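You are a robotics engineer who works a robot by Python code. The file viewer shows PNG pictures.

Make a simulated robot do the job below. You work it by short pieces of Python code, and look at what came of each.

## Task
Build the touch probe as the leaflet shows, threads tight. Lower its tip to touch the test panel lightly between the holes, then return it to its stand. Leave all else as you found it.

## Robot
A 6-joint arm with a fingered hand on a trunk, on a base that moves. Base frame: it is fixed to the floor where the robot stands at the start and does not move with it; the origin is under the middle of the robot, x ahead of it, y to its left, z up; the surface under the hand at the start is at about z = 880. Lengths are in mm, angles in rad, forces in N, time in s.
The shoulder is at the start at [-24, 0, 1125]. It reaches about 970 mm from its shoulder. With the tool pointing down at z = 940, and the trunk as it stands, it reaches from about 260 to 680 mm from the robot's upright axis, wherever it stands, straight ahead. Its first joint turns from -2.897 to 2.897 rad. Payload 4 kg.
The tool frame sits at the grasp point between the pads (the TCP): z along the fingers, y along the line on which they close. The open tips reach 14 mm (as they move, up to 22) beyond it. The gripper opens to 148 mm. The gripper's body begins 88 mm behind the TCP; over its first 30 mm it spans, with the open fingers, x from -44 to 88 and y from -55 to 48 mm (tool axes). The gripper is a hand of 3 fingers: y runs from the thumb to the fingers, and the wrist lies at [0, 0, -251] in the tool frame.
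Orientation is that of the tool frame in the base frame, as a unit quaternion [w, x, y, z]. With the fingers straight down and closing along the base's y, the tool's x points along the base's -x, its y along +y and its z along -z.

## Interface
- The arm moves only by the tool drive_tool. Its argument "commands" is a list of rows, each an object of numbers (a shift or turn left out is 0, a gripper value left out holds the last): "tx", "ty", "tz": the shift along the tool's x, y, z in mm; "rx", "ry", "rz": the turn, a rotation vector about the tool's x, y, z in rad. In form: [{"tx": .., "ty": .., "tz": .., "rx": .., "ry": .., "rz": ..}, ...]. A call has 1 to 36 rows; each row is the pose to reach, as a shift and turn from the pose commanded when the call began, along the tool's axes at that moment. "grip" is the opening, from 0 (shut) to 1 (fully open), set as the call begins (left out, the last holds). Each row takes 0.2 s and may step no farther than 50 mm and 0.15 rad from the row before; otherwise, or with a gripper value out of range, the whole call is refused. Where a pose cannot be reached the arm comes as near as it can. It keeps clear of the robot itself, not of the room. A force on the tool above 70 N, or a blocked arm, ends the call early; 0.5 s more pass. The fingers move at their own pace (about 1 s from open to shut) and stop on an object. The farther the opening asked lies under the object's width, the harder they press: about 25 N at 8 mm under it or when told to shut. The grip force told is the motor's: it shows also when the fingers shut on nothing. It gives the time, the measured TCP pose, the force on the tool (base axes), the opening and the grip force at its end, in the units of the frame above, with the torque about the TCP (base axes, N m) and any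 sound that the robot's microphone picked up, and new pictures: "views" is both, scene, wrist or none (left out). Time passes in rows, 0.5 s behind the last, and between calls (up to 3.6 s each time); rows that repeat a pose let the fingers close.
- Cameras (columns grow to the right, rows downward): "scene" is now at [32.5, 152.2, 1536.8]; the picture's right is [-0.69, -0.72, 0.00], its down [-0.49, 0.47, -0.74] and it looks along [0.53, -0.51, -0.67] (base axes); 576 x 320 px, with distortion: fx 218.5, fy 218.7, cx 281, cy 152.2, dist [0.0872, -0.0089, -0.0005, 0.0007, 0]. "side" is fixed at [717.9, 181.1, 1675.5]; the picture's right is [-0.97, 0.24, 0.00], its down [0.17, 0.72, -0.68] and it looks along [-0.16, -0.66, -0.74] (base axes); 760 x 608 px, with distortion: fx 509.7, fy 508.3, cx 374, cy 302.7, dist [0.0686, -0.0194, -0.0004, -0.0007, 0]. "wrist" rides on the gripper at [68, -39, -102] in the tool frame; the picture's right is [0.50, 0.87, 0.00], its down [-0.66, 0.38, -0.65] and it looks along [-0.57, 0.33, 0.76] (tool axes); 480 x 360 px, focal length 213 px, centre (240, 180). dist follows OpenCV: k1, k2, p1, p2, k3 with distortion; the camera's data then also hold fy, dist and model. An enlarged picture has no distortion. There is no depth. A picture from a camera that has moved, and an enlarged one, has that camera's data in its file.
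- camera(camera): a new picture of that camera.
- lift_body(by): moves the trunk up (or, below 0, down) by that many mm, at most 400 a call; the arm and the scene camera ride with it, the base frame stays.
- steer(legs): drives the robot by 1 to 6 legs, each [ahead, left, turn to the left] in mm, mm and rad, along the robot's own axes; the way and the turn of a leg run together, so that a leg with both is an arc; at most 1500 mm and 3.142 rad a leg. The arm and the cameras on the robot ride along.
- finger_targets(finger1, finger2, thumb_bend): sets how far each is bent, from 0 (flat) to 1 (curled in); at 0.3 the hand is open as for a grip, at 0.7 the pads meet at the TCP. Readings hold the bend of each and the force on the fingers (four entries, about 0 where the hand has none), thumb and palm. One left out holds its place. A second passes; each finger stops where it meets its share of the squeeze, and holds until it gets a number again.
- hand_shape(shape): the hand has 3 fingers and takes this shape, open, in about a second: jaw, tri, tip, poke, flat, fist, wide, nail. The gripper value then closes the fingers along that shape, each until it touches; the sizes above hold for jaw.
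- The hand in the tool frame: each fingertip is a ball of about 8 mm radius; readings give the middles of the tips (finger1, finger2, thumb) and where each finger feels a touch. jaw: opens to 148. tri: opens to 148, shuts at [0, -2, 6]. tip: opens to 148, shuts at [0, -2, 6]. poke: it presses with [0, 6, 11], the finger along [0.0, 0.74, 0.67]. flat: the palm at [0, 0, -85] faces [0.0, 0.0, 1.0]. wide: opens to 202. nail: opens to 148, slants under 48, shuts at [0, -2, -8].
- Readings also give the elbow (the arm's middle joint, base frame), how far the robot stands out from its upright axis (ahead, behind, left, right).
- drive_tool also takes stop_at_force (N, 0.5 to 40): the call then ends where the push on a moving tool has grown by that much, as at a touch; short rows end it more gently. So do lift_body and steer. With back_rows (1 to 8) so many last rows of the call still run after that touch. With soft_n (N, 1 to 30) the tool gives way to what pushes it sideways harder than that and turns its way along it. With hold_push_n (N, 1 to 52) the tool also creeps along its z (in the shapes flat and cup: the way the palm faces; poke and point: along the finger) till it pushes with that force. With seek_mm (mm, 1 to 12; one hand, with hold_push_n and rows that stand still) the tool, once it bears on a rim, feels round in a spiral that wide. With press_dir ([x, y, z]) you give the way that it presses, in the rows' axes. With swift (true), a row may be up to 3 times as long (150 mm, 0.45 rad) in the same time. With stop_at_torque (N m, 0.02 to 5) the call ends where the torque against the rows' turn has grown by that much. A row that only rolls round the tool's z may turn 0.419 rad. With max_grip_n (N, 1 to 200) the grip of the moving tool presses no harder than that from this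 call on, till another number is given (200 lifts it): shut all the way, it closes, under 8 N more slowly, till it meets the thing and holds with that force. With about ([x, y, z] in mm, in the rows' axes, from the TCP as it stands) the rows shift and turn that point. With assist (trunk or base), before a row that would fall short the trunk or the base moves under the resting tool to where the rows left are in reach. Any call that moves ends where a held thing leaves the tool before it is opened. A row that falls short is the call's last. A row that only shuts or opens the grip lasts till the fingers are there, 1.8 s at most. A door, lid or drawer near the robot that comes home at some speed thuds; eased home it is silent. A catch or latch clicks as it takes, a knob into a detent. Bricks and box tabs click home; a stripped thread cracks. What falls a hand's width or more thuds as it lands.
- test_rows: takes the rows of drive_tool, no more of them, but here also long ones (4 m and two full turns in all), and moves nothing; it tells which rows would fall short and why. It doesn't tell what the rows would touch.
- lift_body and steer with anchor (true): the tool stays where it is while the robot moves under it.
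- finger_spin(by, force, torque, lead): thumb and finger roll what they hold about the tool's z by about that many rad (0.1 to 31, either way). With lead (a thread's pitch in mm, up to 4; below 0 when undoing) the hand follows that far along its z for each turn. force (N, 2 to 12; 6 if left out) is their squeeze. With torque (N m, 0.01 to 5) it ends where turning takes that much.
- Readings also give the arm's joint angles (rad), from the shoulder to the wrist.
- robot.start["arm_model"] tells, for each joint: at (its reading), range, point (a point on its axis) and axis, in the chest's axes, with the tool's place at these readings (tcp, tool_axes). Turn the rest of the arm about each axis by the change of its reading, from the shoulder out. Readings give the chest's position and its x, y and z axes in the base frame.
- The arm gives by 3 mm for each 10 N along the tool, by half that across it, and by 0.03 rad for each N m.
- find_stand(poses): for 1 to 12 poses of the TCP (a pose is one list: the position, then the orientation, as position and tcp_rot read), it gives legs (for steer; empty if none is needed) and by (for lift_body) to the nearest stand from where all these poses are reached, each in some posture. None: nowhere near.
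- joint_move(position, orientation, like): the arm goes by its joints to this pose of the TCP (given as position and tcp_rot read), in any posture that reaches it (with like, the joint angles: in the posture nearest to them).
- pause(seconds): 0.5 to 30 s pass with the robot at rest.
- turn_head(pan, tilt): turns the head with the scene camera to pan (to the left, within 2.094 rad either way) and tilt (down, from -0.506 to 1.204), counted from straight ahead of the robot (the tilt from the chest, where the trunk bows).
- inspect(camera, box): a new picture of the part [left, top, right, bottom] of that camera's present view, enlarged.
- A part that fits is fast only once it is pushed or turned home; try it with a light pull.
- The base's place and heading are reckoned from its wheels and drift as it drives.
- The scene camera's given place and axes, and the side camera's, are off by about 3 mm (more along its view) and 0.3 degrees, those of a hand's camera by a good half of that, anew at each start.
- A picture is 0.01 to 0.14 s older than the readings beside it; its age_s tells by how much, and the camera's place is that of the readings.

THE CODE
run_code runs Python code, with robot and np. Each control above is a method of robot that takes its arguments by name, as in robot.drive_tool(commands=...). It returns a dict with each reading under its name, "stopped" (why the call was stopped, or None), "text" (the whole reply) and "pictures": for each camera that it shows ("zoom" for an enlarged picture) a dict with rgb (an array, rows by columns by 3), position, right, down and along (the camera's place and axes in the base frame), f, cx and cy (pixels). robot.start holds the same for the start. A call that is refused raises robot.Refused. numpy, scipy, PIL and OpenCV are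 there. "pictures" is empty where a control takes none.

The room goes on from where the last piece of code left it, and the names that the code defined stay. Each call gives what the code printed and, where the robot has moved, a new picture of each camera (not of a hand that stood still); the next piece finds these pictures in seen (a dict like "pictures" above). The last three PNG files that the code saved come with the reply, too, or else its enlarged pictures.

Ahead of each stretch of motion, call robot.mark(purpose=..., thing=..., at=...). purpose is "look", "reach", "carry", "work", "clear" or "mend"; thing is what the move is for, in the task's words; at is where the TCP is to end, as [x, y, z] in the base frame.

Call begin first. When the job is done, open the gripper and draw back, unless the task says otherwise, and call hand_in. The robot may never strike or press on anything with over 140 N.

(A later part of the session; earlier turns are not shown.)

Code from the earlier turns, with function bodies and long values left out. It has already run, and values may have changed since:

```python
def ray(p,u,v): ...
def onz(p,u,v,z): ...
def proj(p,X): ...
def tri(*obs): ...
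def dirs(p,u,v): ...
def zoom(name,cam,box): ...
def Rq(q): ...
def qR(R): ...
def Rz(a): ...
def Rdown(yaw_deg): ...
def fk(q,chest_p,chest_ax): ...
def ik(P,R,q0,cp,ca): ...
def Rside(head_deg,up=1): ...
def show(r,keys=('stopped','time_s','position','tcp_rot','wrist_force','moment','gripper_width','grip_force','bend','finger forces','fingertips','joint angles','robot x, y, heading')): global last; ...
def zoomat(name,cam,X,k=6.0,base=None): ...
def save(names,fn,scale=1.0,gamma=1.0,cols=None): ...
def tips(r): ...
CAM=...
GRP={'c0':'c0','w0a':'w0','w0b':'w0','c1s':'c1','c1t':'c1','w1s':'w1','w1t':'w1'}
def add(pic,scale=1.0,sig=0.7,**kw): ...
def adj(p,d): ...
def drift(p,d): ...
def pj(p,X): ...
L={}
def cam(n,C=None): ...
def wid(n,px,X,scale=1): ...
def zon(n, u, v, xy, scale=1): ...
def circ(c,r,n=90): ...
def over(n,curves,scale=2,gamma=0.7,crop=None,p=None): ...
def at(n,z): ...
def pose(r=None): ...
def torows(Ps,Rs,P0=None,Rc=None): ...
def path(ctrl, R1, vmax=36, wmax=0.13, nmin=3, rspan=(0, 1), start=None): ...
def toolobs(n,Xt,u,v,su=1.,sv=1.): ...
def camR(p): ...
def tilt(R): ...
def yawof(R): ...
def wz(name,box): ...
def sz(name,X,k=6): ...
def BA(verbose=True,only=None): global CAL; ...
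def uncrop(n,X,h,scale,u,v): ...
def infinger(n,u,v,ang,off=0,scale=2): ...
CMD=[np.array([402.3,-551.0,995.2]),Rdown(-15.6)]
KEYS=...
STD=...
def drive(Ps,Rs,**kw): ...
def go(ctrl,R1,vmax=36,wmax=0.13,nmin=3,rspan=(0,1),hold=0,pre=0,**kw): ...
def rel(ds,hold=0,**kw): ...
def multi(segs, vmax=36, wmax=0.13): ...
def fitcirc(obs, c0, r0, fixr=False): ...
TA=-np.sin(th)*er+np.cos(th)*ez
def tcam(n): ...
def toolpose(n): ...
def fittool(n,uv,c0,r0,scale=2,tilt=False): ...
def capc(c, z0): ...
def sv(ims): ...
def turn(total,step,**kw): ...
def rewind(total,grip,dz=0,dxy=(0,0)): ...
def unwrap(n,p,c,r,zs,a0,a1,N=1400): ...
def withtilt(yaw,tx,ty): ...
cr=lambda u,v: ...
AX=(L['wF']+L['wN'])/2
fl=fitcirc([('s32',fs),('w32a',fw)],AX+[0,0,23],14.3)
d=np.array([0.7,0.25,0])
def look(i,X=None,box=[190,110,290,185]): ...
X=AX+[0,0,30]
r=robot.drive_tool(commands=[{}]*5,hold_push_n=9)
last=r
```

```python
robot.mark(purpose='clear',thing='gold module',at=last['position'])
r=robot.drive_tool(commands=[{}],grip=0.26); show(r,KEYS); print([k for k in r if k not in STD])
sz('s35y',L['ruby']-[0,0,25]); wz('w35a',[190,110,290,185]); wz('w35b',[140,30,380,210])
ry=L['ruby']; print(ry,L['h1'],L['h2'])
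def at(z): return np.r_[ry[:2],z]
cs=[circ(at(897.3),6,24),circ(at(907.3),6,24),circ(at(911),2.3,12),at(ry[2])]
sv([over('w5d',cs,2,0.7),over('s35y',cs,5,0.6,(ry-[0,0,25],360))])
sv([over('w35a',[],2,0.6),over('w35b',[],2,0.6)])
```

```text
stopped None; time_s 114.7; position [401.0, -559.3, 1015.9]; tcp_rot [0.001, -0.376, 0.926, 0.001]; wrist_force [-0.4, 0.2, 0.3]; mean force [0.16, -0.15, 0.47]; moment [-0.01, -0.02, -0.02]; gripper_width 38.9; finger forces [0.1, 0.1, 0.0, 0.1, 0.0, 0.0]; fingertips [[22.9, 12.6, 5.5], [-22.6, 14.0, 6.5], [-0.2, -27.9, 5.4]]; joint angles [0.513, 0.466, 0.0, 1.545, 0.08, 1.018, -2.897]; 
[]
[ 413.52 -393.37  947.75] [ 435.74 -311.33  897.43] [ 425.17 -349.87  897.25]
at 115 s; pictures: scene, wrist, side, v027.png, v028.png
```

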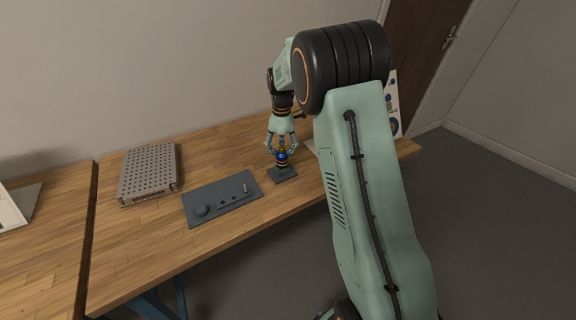

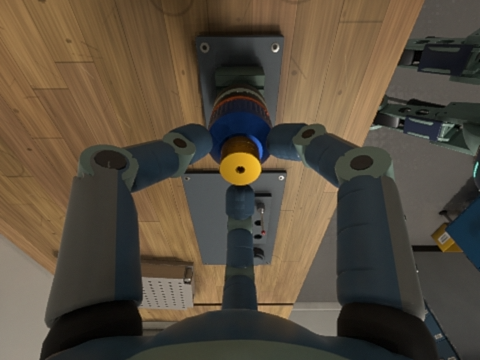

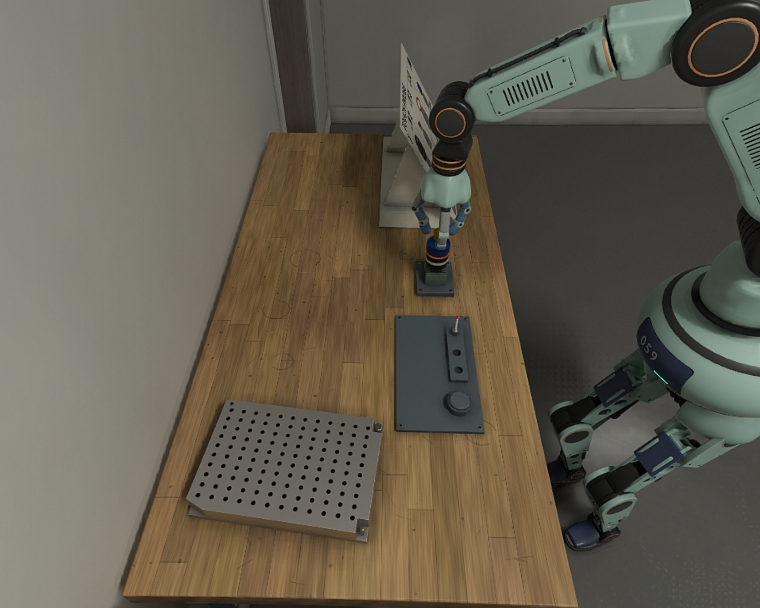

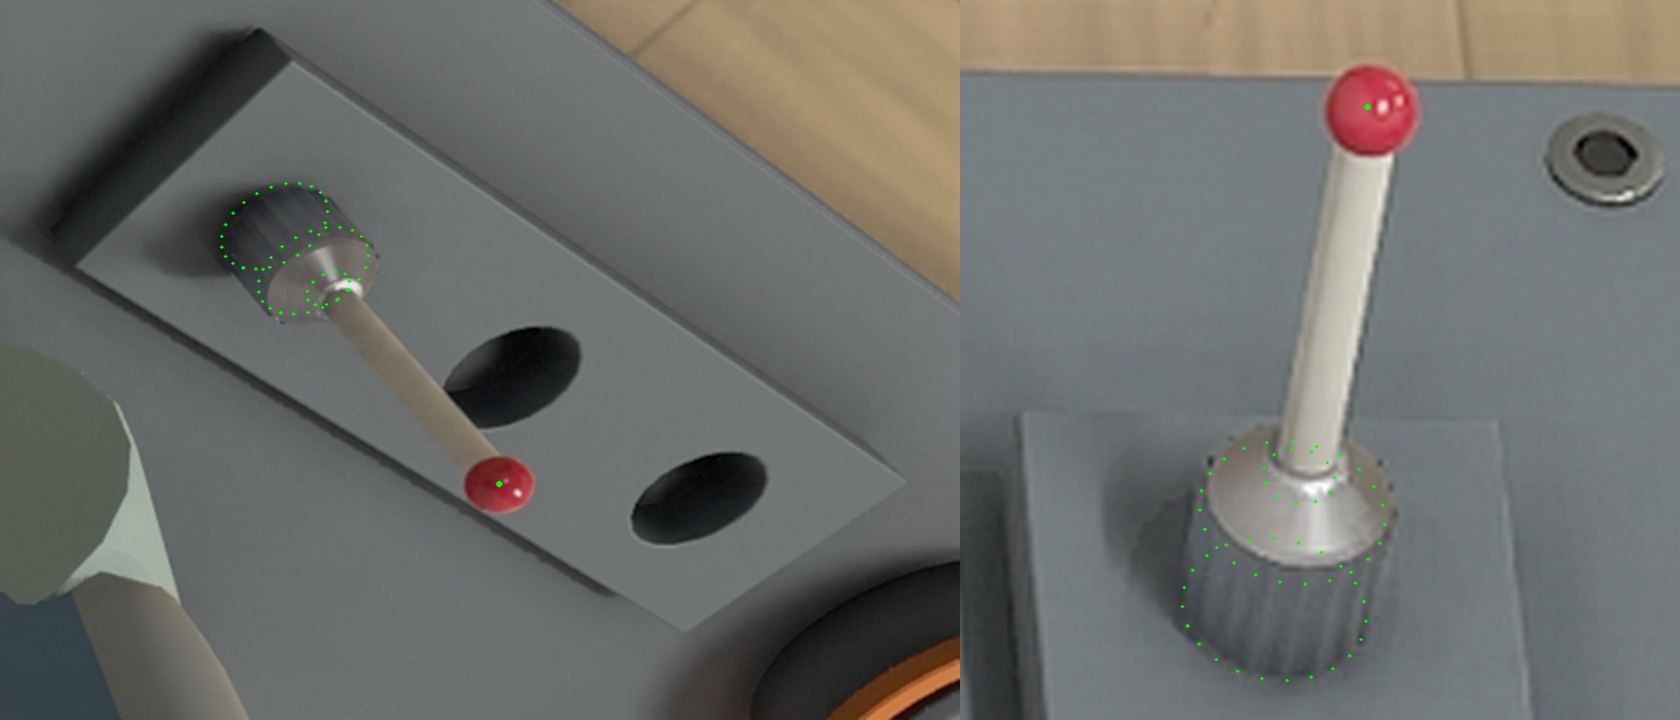

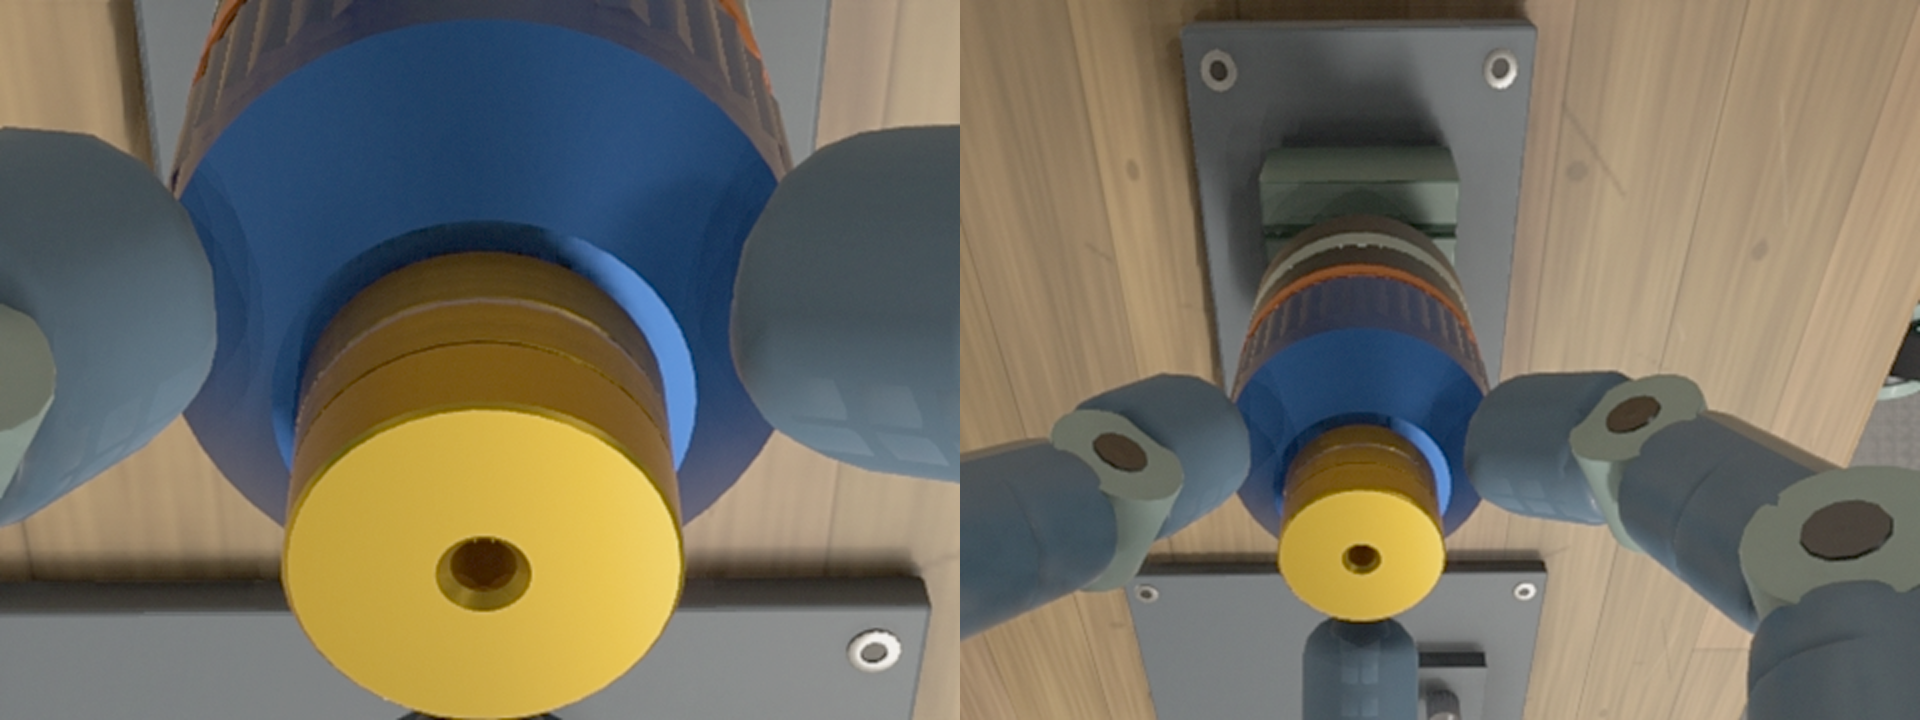

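```python
add('w35b',2,st3=(259,70),st4=(540,69),scr3=(186,593),scr4=(565,591)); add('w35a',2,sig=1.2,g35=(483,573),scr4=(874,651))
CMD[0]=np.r_[CMD[0][:2],1015.8]
tgt=np.r_[ry[:2]+[1.2,0.0],917.0]; P=CMD[0]
robot.mark(purpose='reach',thing='stylus',at=[tgt[0],tgt[1],913])
Ps,Rs=path([P+[0,0,45],P+[3,25,50],tgt+[0,-12,135],tgt+[0,0,125],tgt+[0,0,80],tgt+[0,0,50],tgt],Rdown(44),vmax=28,start=CMD); print(np.array(Ps).round(0).tolist())
r=drive(Ps,Rs)
wz('w36a',[180,130,300,220]); wz('w36b',[100,40,400,265]); sz('s36',AX+[0,0,35])
sv([over('w36a',[],2,0.7),over('w36b',[L[k] for k in('scr4','scr3','h1','h2','ruby')],2,0.7)])
sv([over('s36',[],5,0.6,(AX+[0,0,35],360))])
```

```text
[[401.0, -560.0, 1019.0], [401.0, -558.0, 1028.0], [401.0, -551.0, 1041.0], [403.0, -532.0, 1050.0], [406.0, -506.0, 1053.0], [408.0, -479.0, 1051.0], [410.0, -452.0, 1046.0], [412.0, -427.0, 1035.0], [414.0, -407.0, 1017.0], [415.0, -397.0, 992.0], [415.0, -394.0, 966.0], [415.0, -393.0, 944.0], [415.0, -393.0, 929.0], [415.0, -393.0, 920.0], [415.0, -393.0, 917.0]]
stopped None; time_s 118.0; position [414.5, -393.3, 913.8]; tcp_rot [0.001, -0.376, 0.926, 0.001]; wrist_force [0.6, 0.6, 0.4]; moment [-0.01, -0.02, 0.0]; gripper_width 39.1; finger forces [0.0, 0.0, 0.0, 0.1, 0.1, 0.0]; fingertips [[24.7, 13.8, 5.4], [-24.1, 13.1, 5.7], [-0.2, -27.9, 5.4]]; joint angles [0.19, 0.511, 0.0, 1.791, 0.044, 0.71, -2.566]; 
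  read-cmd [-0.22  0.07 -3.2 ] tilt [1.1  2.61] yaw 44.2
at 118 s; pictures: scene, wrist, side, v029.png, v030.png
```

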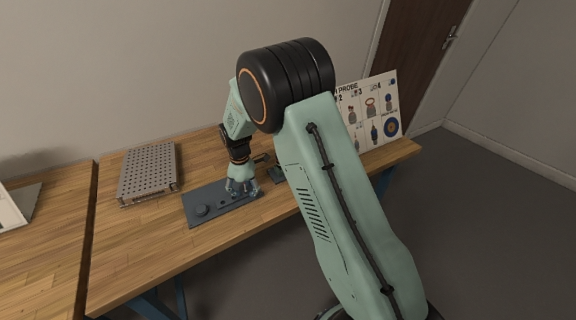

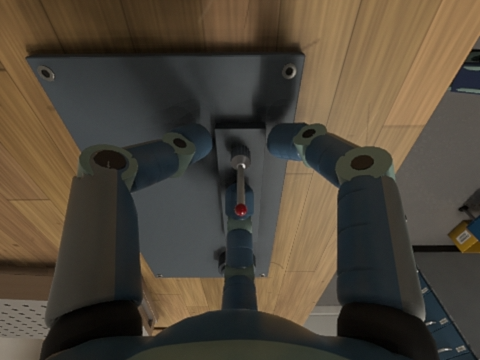

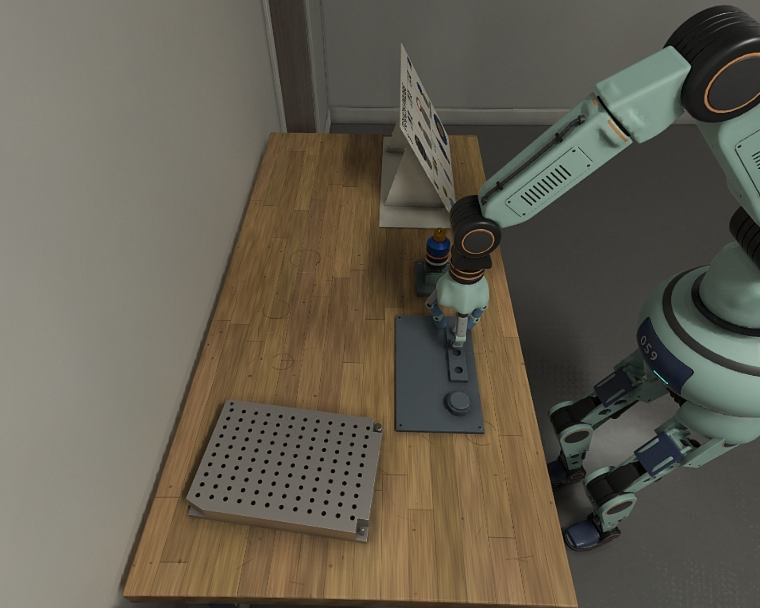

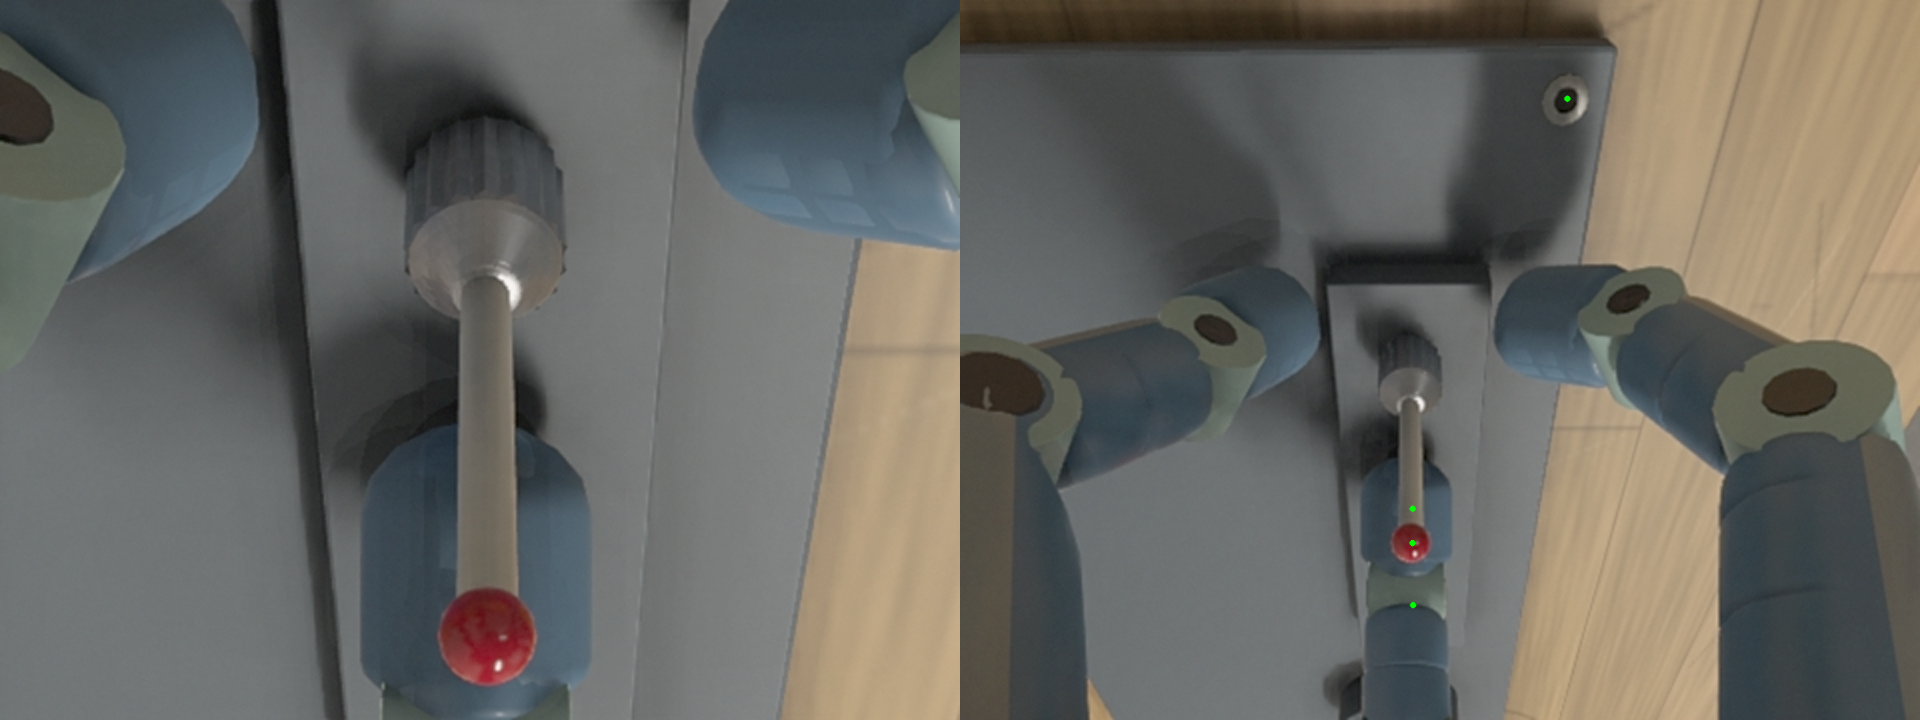

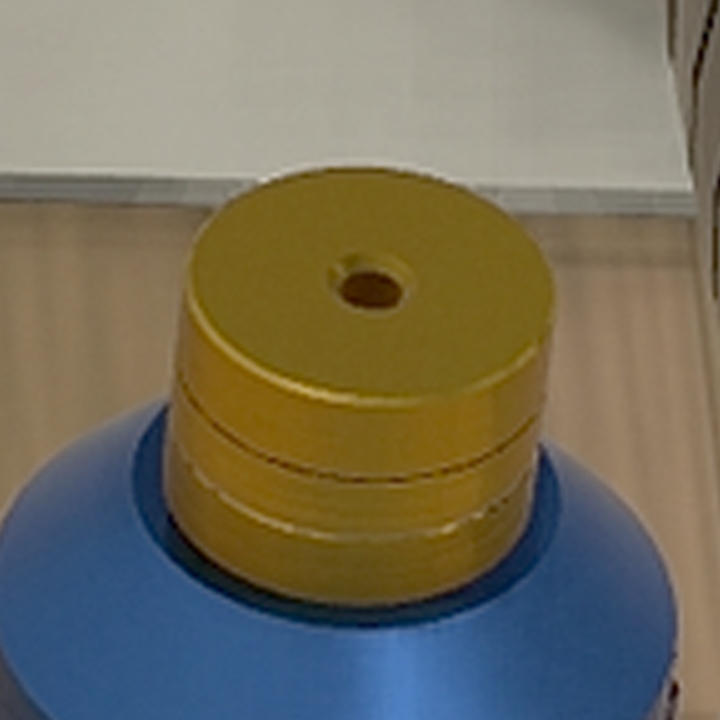

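```python
add('w36a',2,sig=1.2,ruby=(487.5,636)); add('w36b',2,scr4=(605,99))
wz('w36c',[20,40,140,130]); wz('w36d',[140,230,300,350])
add('s36',1,g35=uncrop('s36',AX+[0,0,35],360,5,371,281))
sv([over('w36c',[L['scr3']],2,0.7),over('w36d',[L['scr1'],L['scr2']],2,0.7)])
```

```text
at 118 s; pictures: v031.png
```

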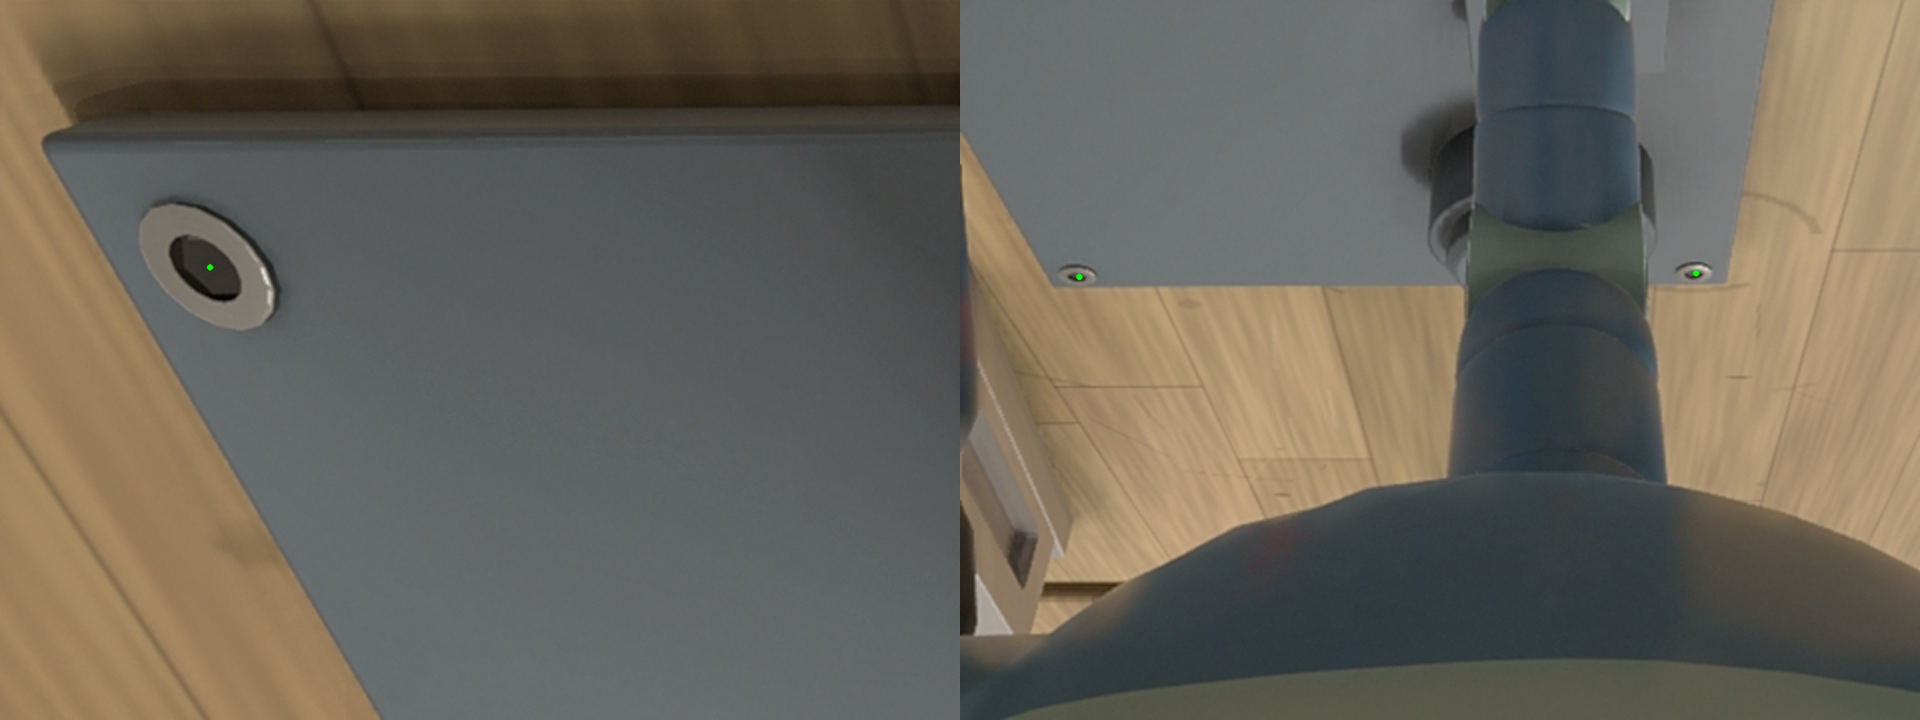

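```python
add('w36c',2,sig=1.2,scr3=(206,267)); add('w36d',2,scr2=(118,275),scr1=(734,272))
BA(False); P,R=toolpose('w36a'); ry=L['ruby']
print('tool',P,1000*R[:2,2],yawof(R),'ruby',ry,R.T@(ry-P),'rack',L['h2'][2],'module',L['g35'])
print(fittool('w36a',[(486,198),(409,258),(564,255),(430,300),(545,297),(435,215),(540,215)],[0,0,4],5.9))
print(toolpose('w35a')[0])
```

```text
rms 0.4 []
tool [ 414.02 -393.37  914.78] [-0.53  5.03] 44.27722414210905 ruby [ 413.68 -393.27  947.73] [  0.07   0.44 -32.95] rack 897.2224738154299 module [ 399.4  -560.27 1019.17]
(array([0.64, 0.22, 4.83]), np.float64(0.11))
[ 399.75 -559.83 1016.83]
at 118 s; pictures: none, as the robot has not moved
```

```python
CMD[0]=np.array([414.7,-393.4,914.8])
d=CMD[1]@[0.35,0.33,0]
r=rel([d*0.5+[0,0,-1.5],d+[0,0,-3.0]],stop_at_force=2.5,grip=0.17)
wz('w37a',[180,130,300,220]); sv([over('w37a',[],2,0.7)])
```

```text
stopped None; time_s 118.9; position [414.2, -393.3, 911.1]; tcp_rot [0.001, -0.376, 0.926, 0.001]; wrist_force [0.8, -0.2, -0.2]; moment [-0.03, -0.01, 0.0]; gripper_width 27.4; finger forces [0.0, 0.1, 0.0, 0.0, 0.0, 0.0]; fingertips [[12.6, 6.7, 1.6], [-13.0, 8.6, 1.6], [-0.3, -16.3, 4.4]]; joint angles [0.192, 0.517, 0.0, 1.794, 0.044, 0.702, -2.569]; 
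  read-cmd [-0.02  0.11 -0.7 ] tilt [1.1  2.61] yaw 44.2
at 119 s; pictures: scene, wrist, side, v032.png
```

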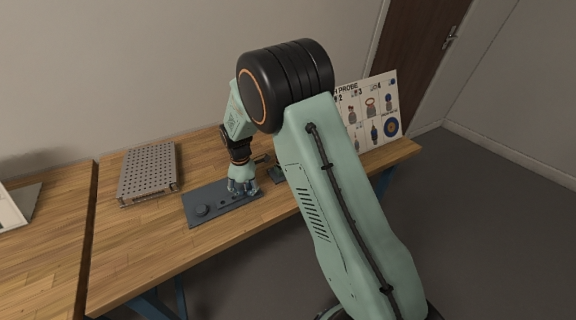

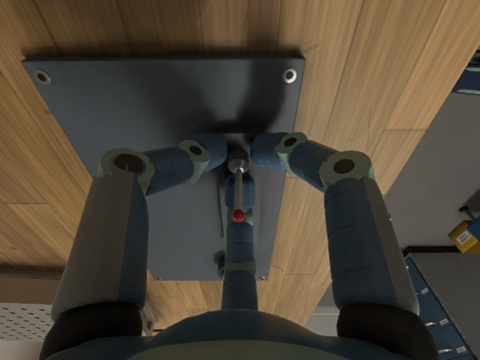

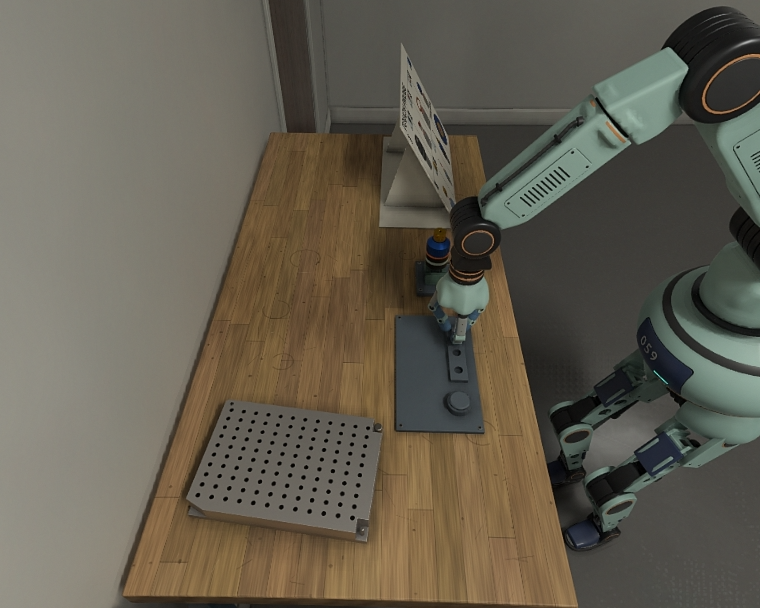

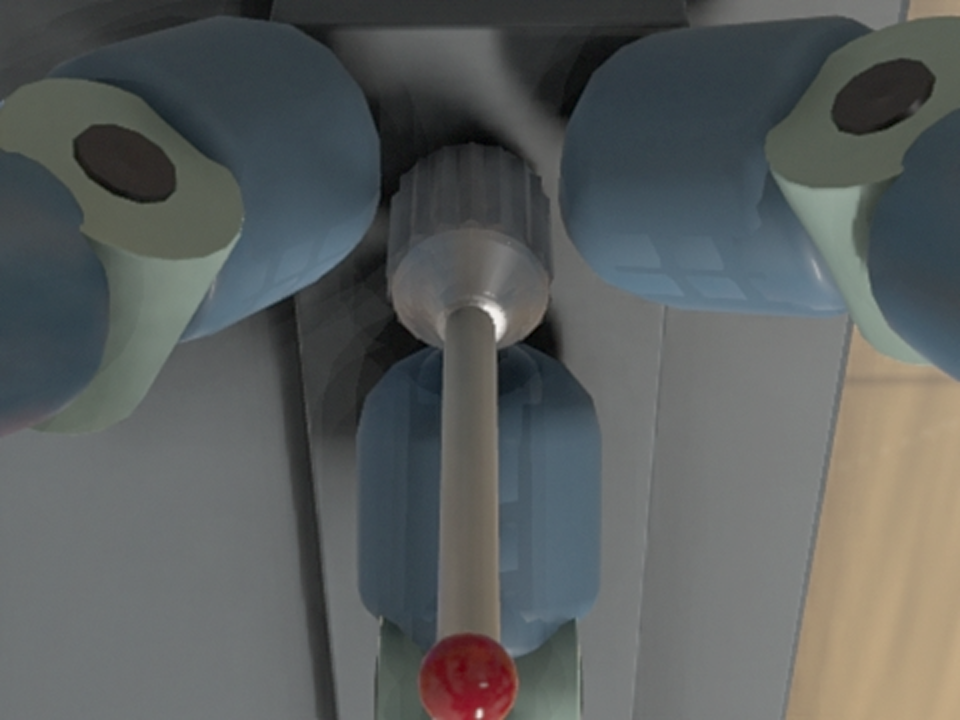

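```python
r=drive([CMD[0]]*2,[CMD[1]]*2,grip=0.0,max_grip_n=18); print(r.get('touch'),r['grip_force'])
wz('w38a',[180,135,300,225]); sv([over('w38a',[],2,0.7)])
```

```text
stopped None; time_s 120.9; position [413.1, -392.9, 910.8]; tcp_rot [0.001, -0.376, 0.926, 0.001]; wrist_force [-2.5, 0.4, 0.0]; mean force [-1.3, 0.25, 2.67]; moment [0.02, 0.04, 0.0]; gripper_width 12.7; finger forces [16.3, 15.7, 0.0, 0.0, 15.0, 0.0]; fingertips [[7.0, 3.3, 5.3], [-7.2, 5.8, 5.1], [-0.1, -14.8, 3.7]]; joint angles [0.19, 0.517, 0.0, 1.794, 0.044, 0.702, -2.567]; 
  read-cmd [-1.12  0.51 -1.  ] tilt [1.1  2.61] yaw 44.2
[[4.0, 1.3, 6.1], [-2.9, 0.9, 5.6], [0.2, -10.3, 3.6]] 17.9
at 121 s; pictures: scene, wrist, side, v033.png
```

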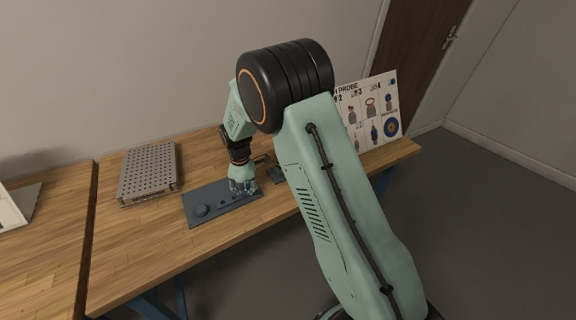

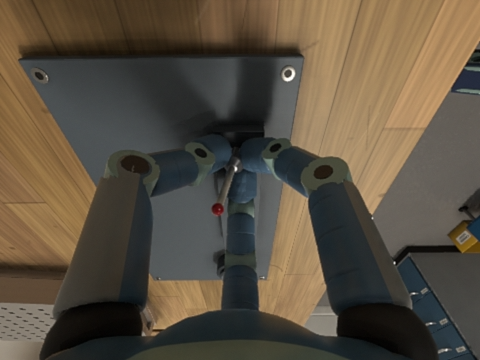

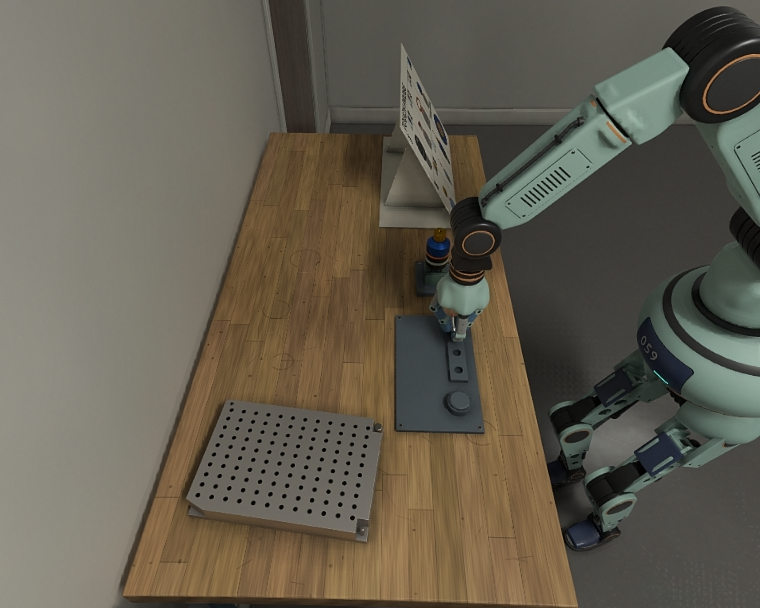

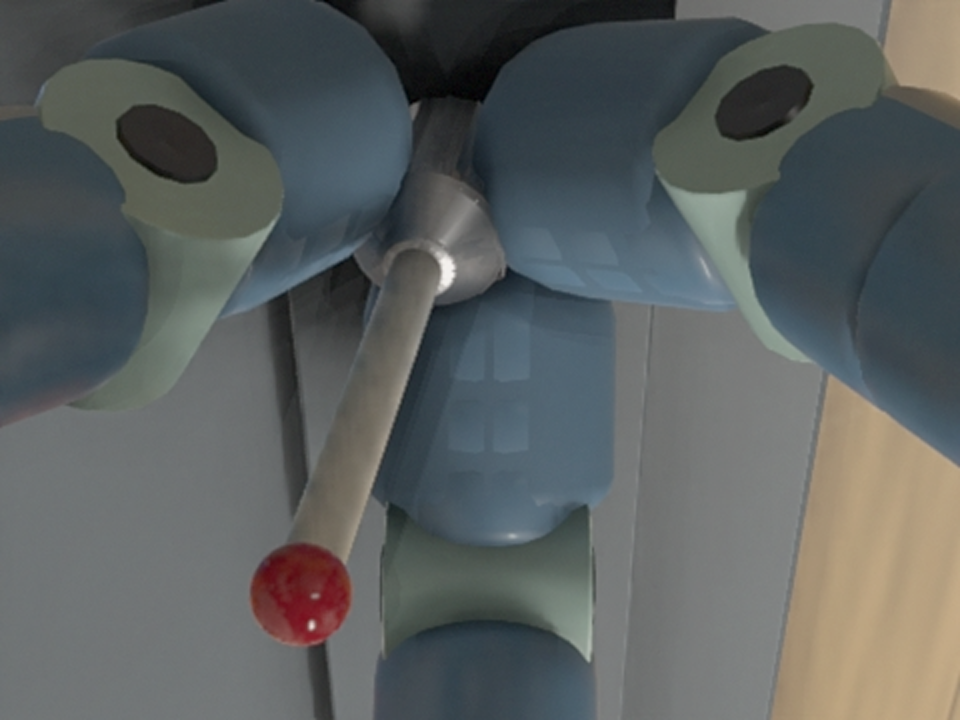

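```python
robot.mark(purpose='mend',thing='stylus',at=last['position'])
r=drive([CMD[0]]*2,[CMD[1]]*2,grip=0.15); print(r['bend'])
wz('w39a',[180,135,300,225]); sv([over('w39a',[],2,0.7)])
```

```text
stopped None; time_s 122.3; position [413.8, -393.1, 910.9]; tcp_rot [0.001, -0.376, 0.926, 0.001]; wrist_force [0.5, -1.2, 0.8]; mean force [-0.58, 0.1, 0.6]; moment [-0.02, -0.01, 0.03]; gripper_width 17.3; finger forces [0.5, 0.2, 0.0, 0.1, 0.1, 0.0]; fingertips [[10.6, 6.5, 4.8], [-11.0, 7.7, 4.4], [-0.1, -16.5, 4.8]]; joint angles [0.19, 0.517, 0.0, 1.794, 0.044, 0.702, -2.567]; 
  read-cmd [-0.42  0.31 -0.9 ] tilt [1.1  2.61] yaw 44.2
[0.68, 0.68, 0.65]
at 122 s; pictures: scene, wrist, side, v034.png
```

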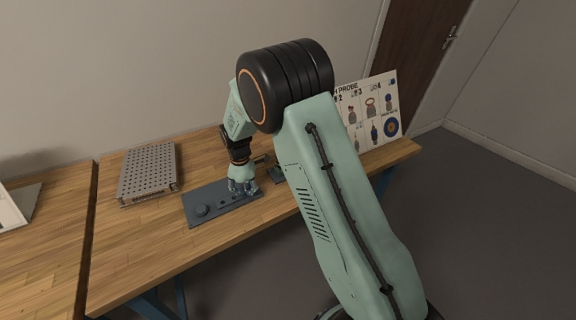

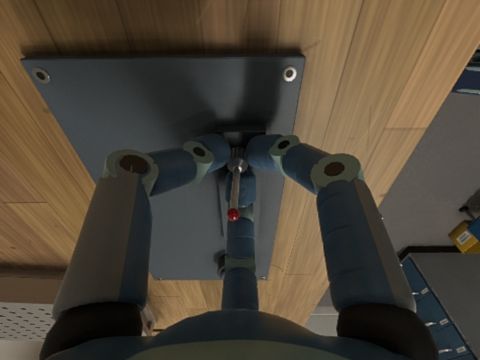

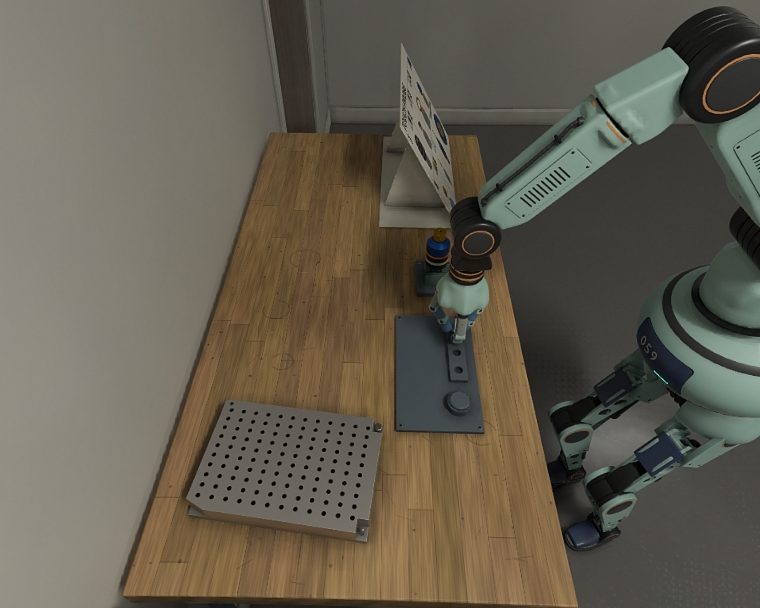

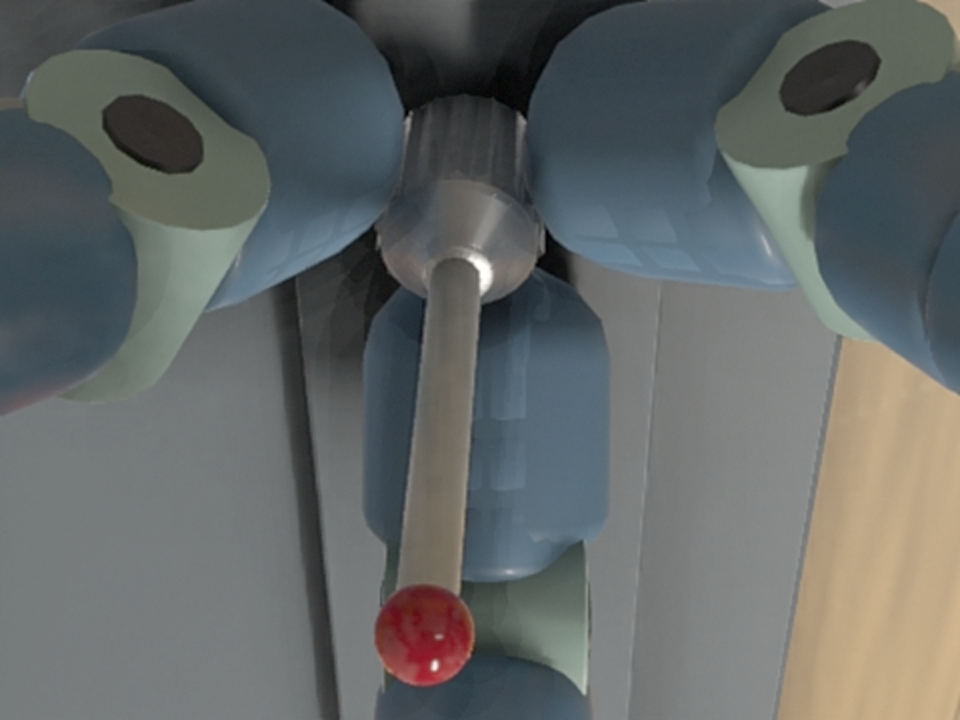

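```python
r=robot.finger_targets(finger1=0.652,finger2=0.652); show(r,KEYS+('bend',))
wz('w40a',[200,132,280,192]); wz('w40b',[200,175,280,235]); sv([over('w40a',[],2,0.7),over('w40b',[],2,0.7)])
```

```text
stopped None; time_s 123.7; position [412.6, -393.5, 911.4]; tcp_rot [0.002, -0.376, 0.926, 0.001]; wrist_force [-0.6, -1.1, 3.5]; mean force [-0.48, -0.68, 2.12]; moment [0.02, 0.0, -0.02]; gripper_width 13.4; finger forces [0.0, 3.7, 0.1, 0.0, 0.1, 0.1]; fingertips [[14.6, 9.4, 4.8], [-16.1, 8.7, 5.7], [-0.1, -16.5, 4.8]]; joint angles [0.192, 0.515, 0.0, 1.794, 0.045, 0.703, -2.569]; bend [0.66, 0.64, 0.65];
at 124 s; pictures: scene, wrist, side, v035.png
```

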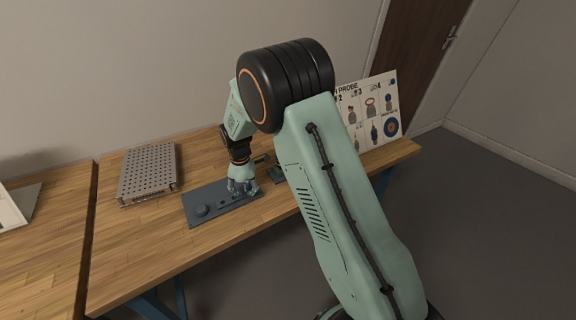

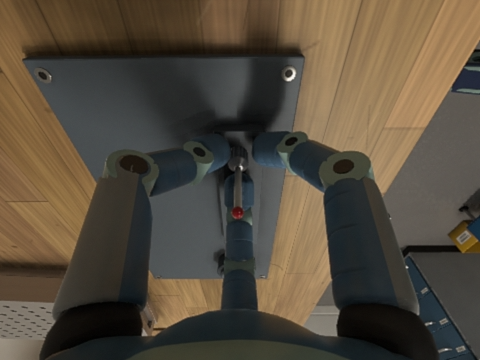

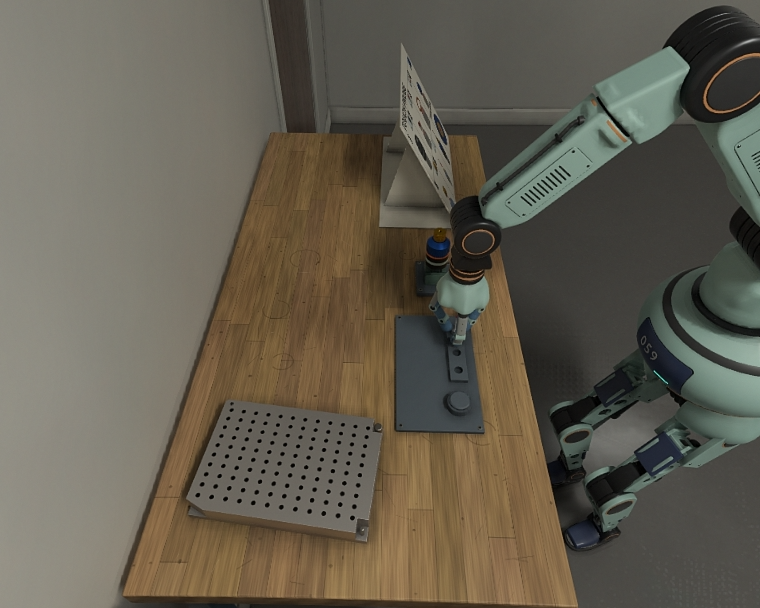

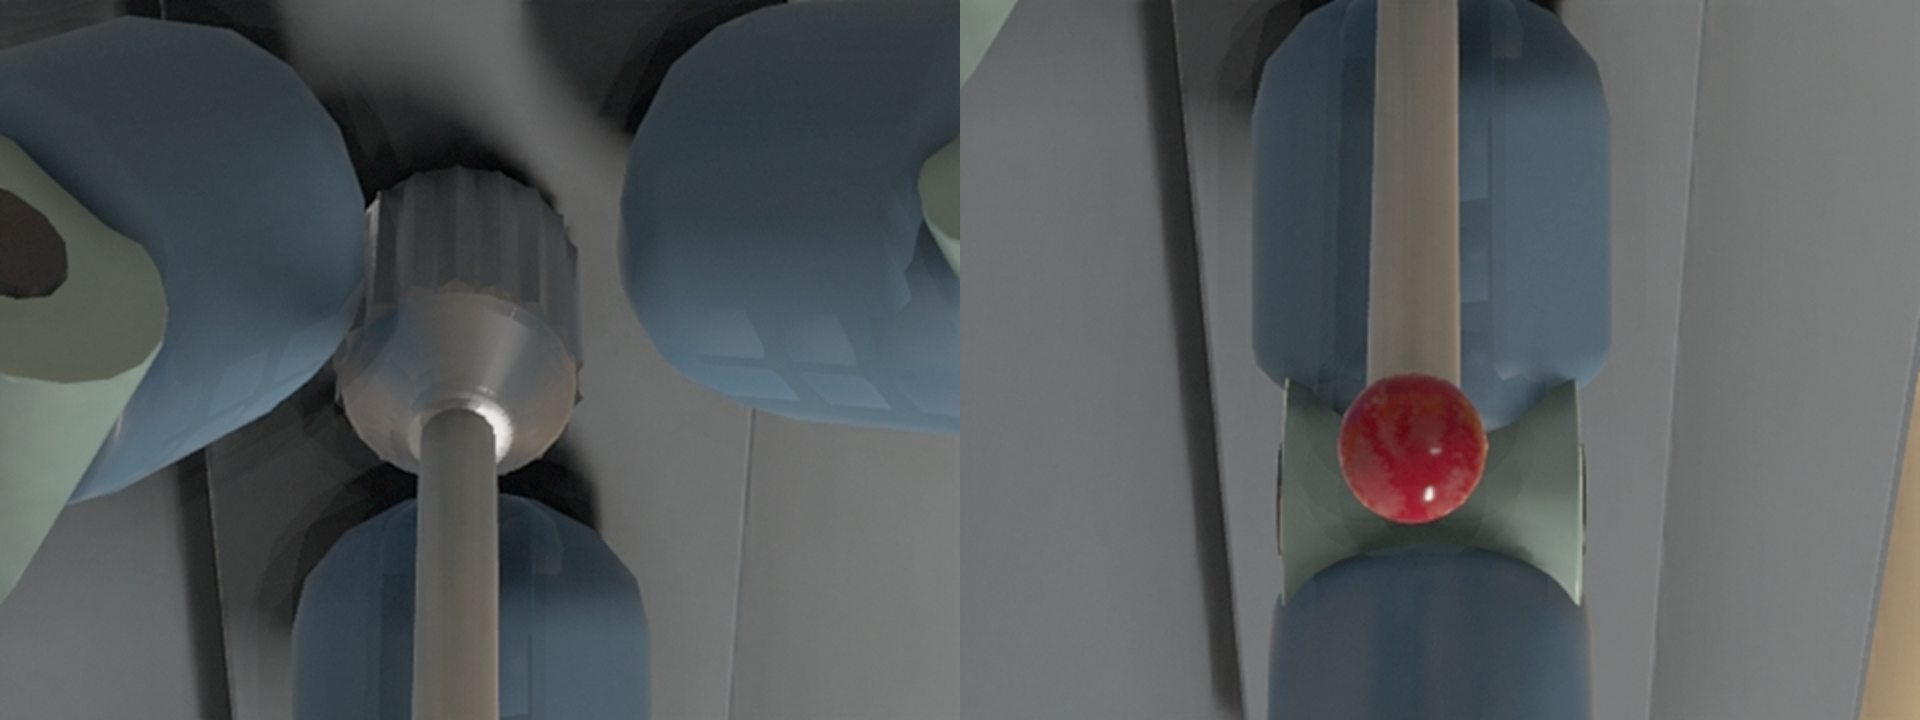

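```python
def ballt(n,u,v,dpx,D=6.0,scale=2):
    p=tcam(n); o,d=ray(p,u/scale,v/scale); ca=d@TA
    return o+d*(D*p['f']/(dpx/scale)/ca)   # width across the radial direction
print('earlier ball',ballt('w36a',487.5,636,97),'now',ballt('w40b',453,447,148))
print(fittool('w40a',[(460,291),(342,380),(578,380),(380,448),(545,447),(385,312),(535,312)],[0,0,2],5.9))
wz('w40c',[20,40,320,265]); wz('w40d',[140,230,300,350]); sv([over('w40c',[L['scr3'],L['scr4']],2,0.7),over('w40d',[L['scr1'],L['scr2']],2,0.7)])
```

```text
earlier ball [ -0.98   1.1  -31.85] now [ -1.46  -0.42 -33.91]
(array([ 0.37, -1.36,  2.49]), np.float64(0.12))
at 124 s; pictures: v036.png
```

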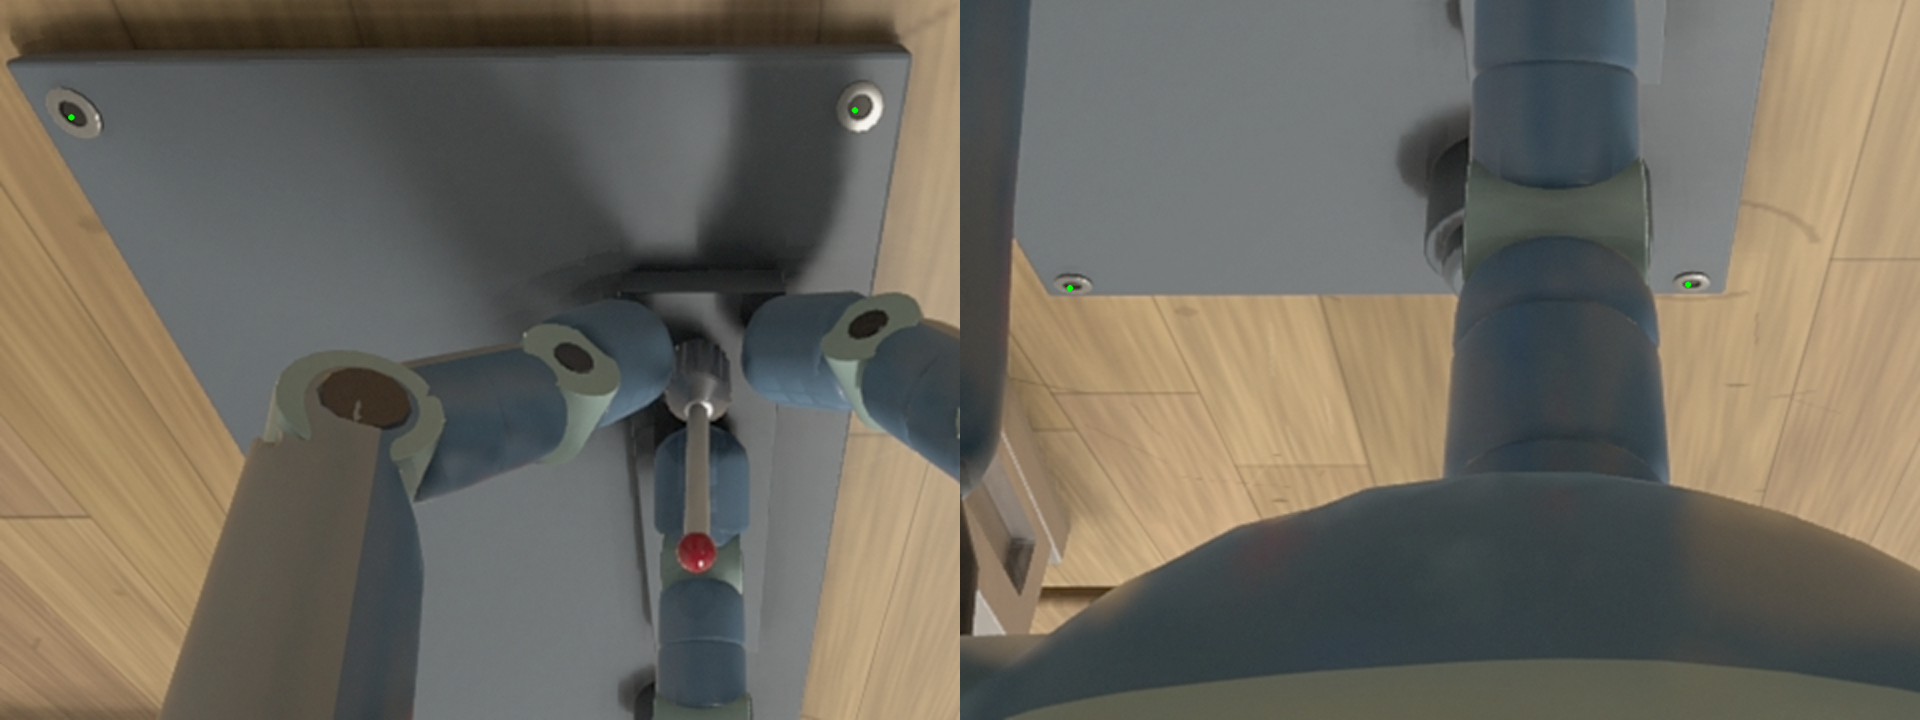

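```python
d=CMD[1]@[-0.15,-1.0,0]+[0,0,0.9]
r=rel([d])
wz('w41a',[200,132,280,192]); wz('w41b',[200,175,280,235]); sv([over('w41a',[],2,0.7),over('w41b',[],2,0.7)])
```

```text
stopped None; time_s 124.4; position [414.9, -393.2, 911.8]; tcp_rot [0.002, -0.376, 0.926, 0.001]; wrist_force [0.2, -0.1, 1.6]; moment [0.04, 0.01, 0.0]; gripper_width 13.4; finger forces [0.0, 2.1, 0.0, 0.0, 0.0, 0.0]; fingertips [[14.6, 9.4, 4.8], [-14.3, 8.4, 6.2], [-0.1, -16.5, 4.8]]; joint angles [0.192, 0.517, 0.0, 1.791, 0.045, 0.705, -2.571]; 
  read-cmd [-0.12  0.82 -0.9 ] tilt [2.96 3.36] yaw 44.2
at 124 s; pictures: scene, wrist, side, v037.png
```

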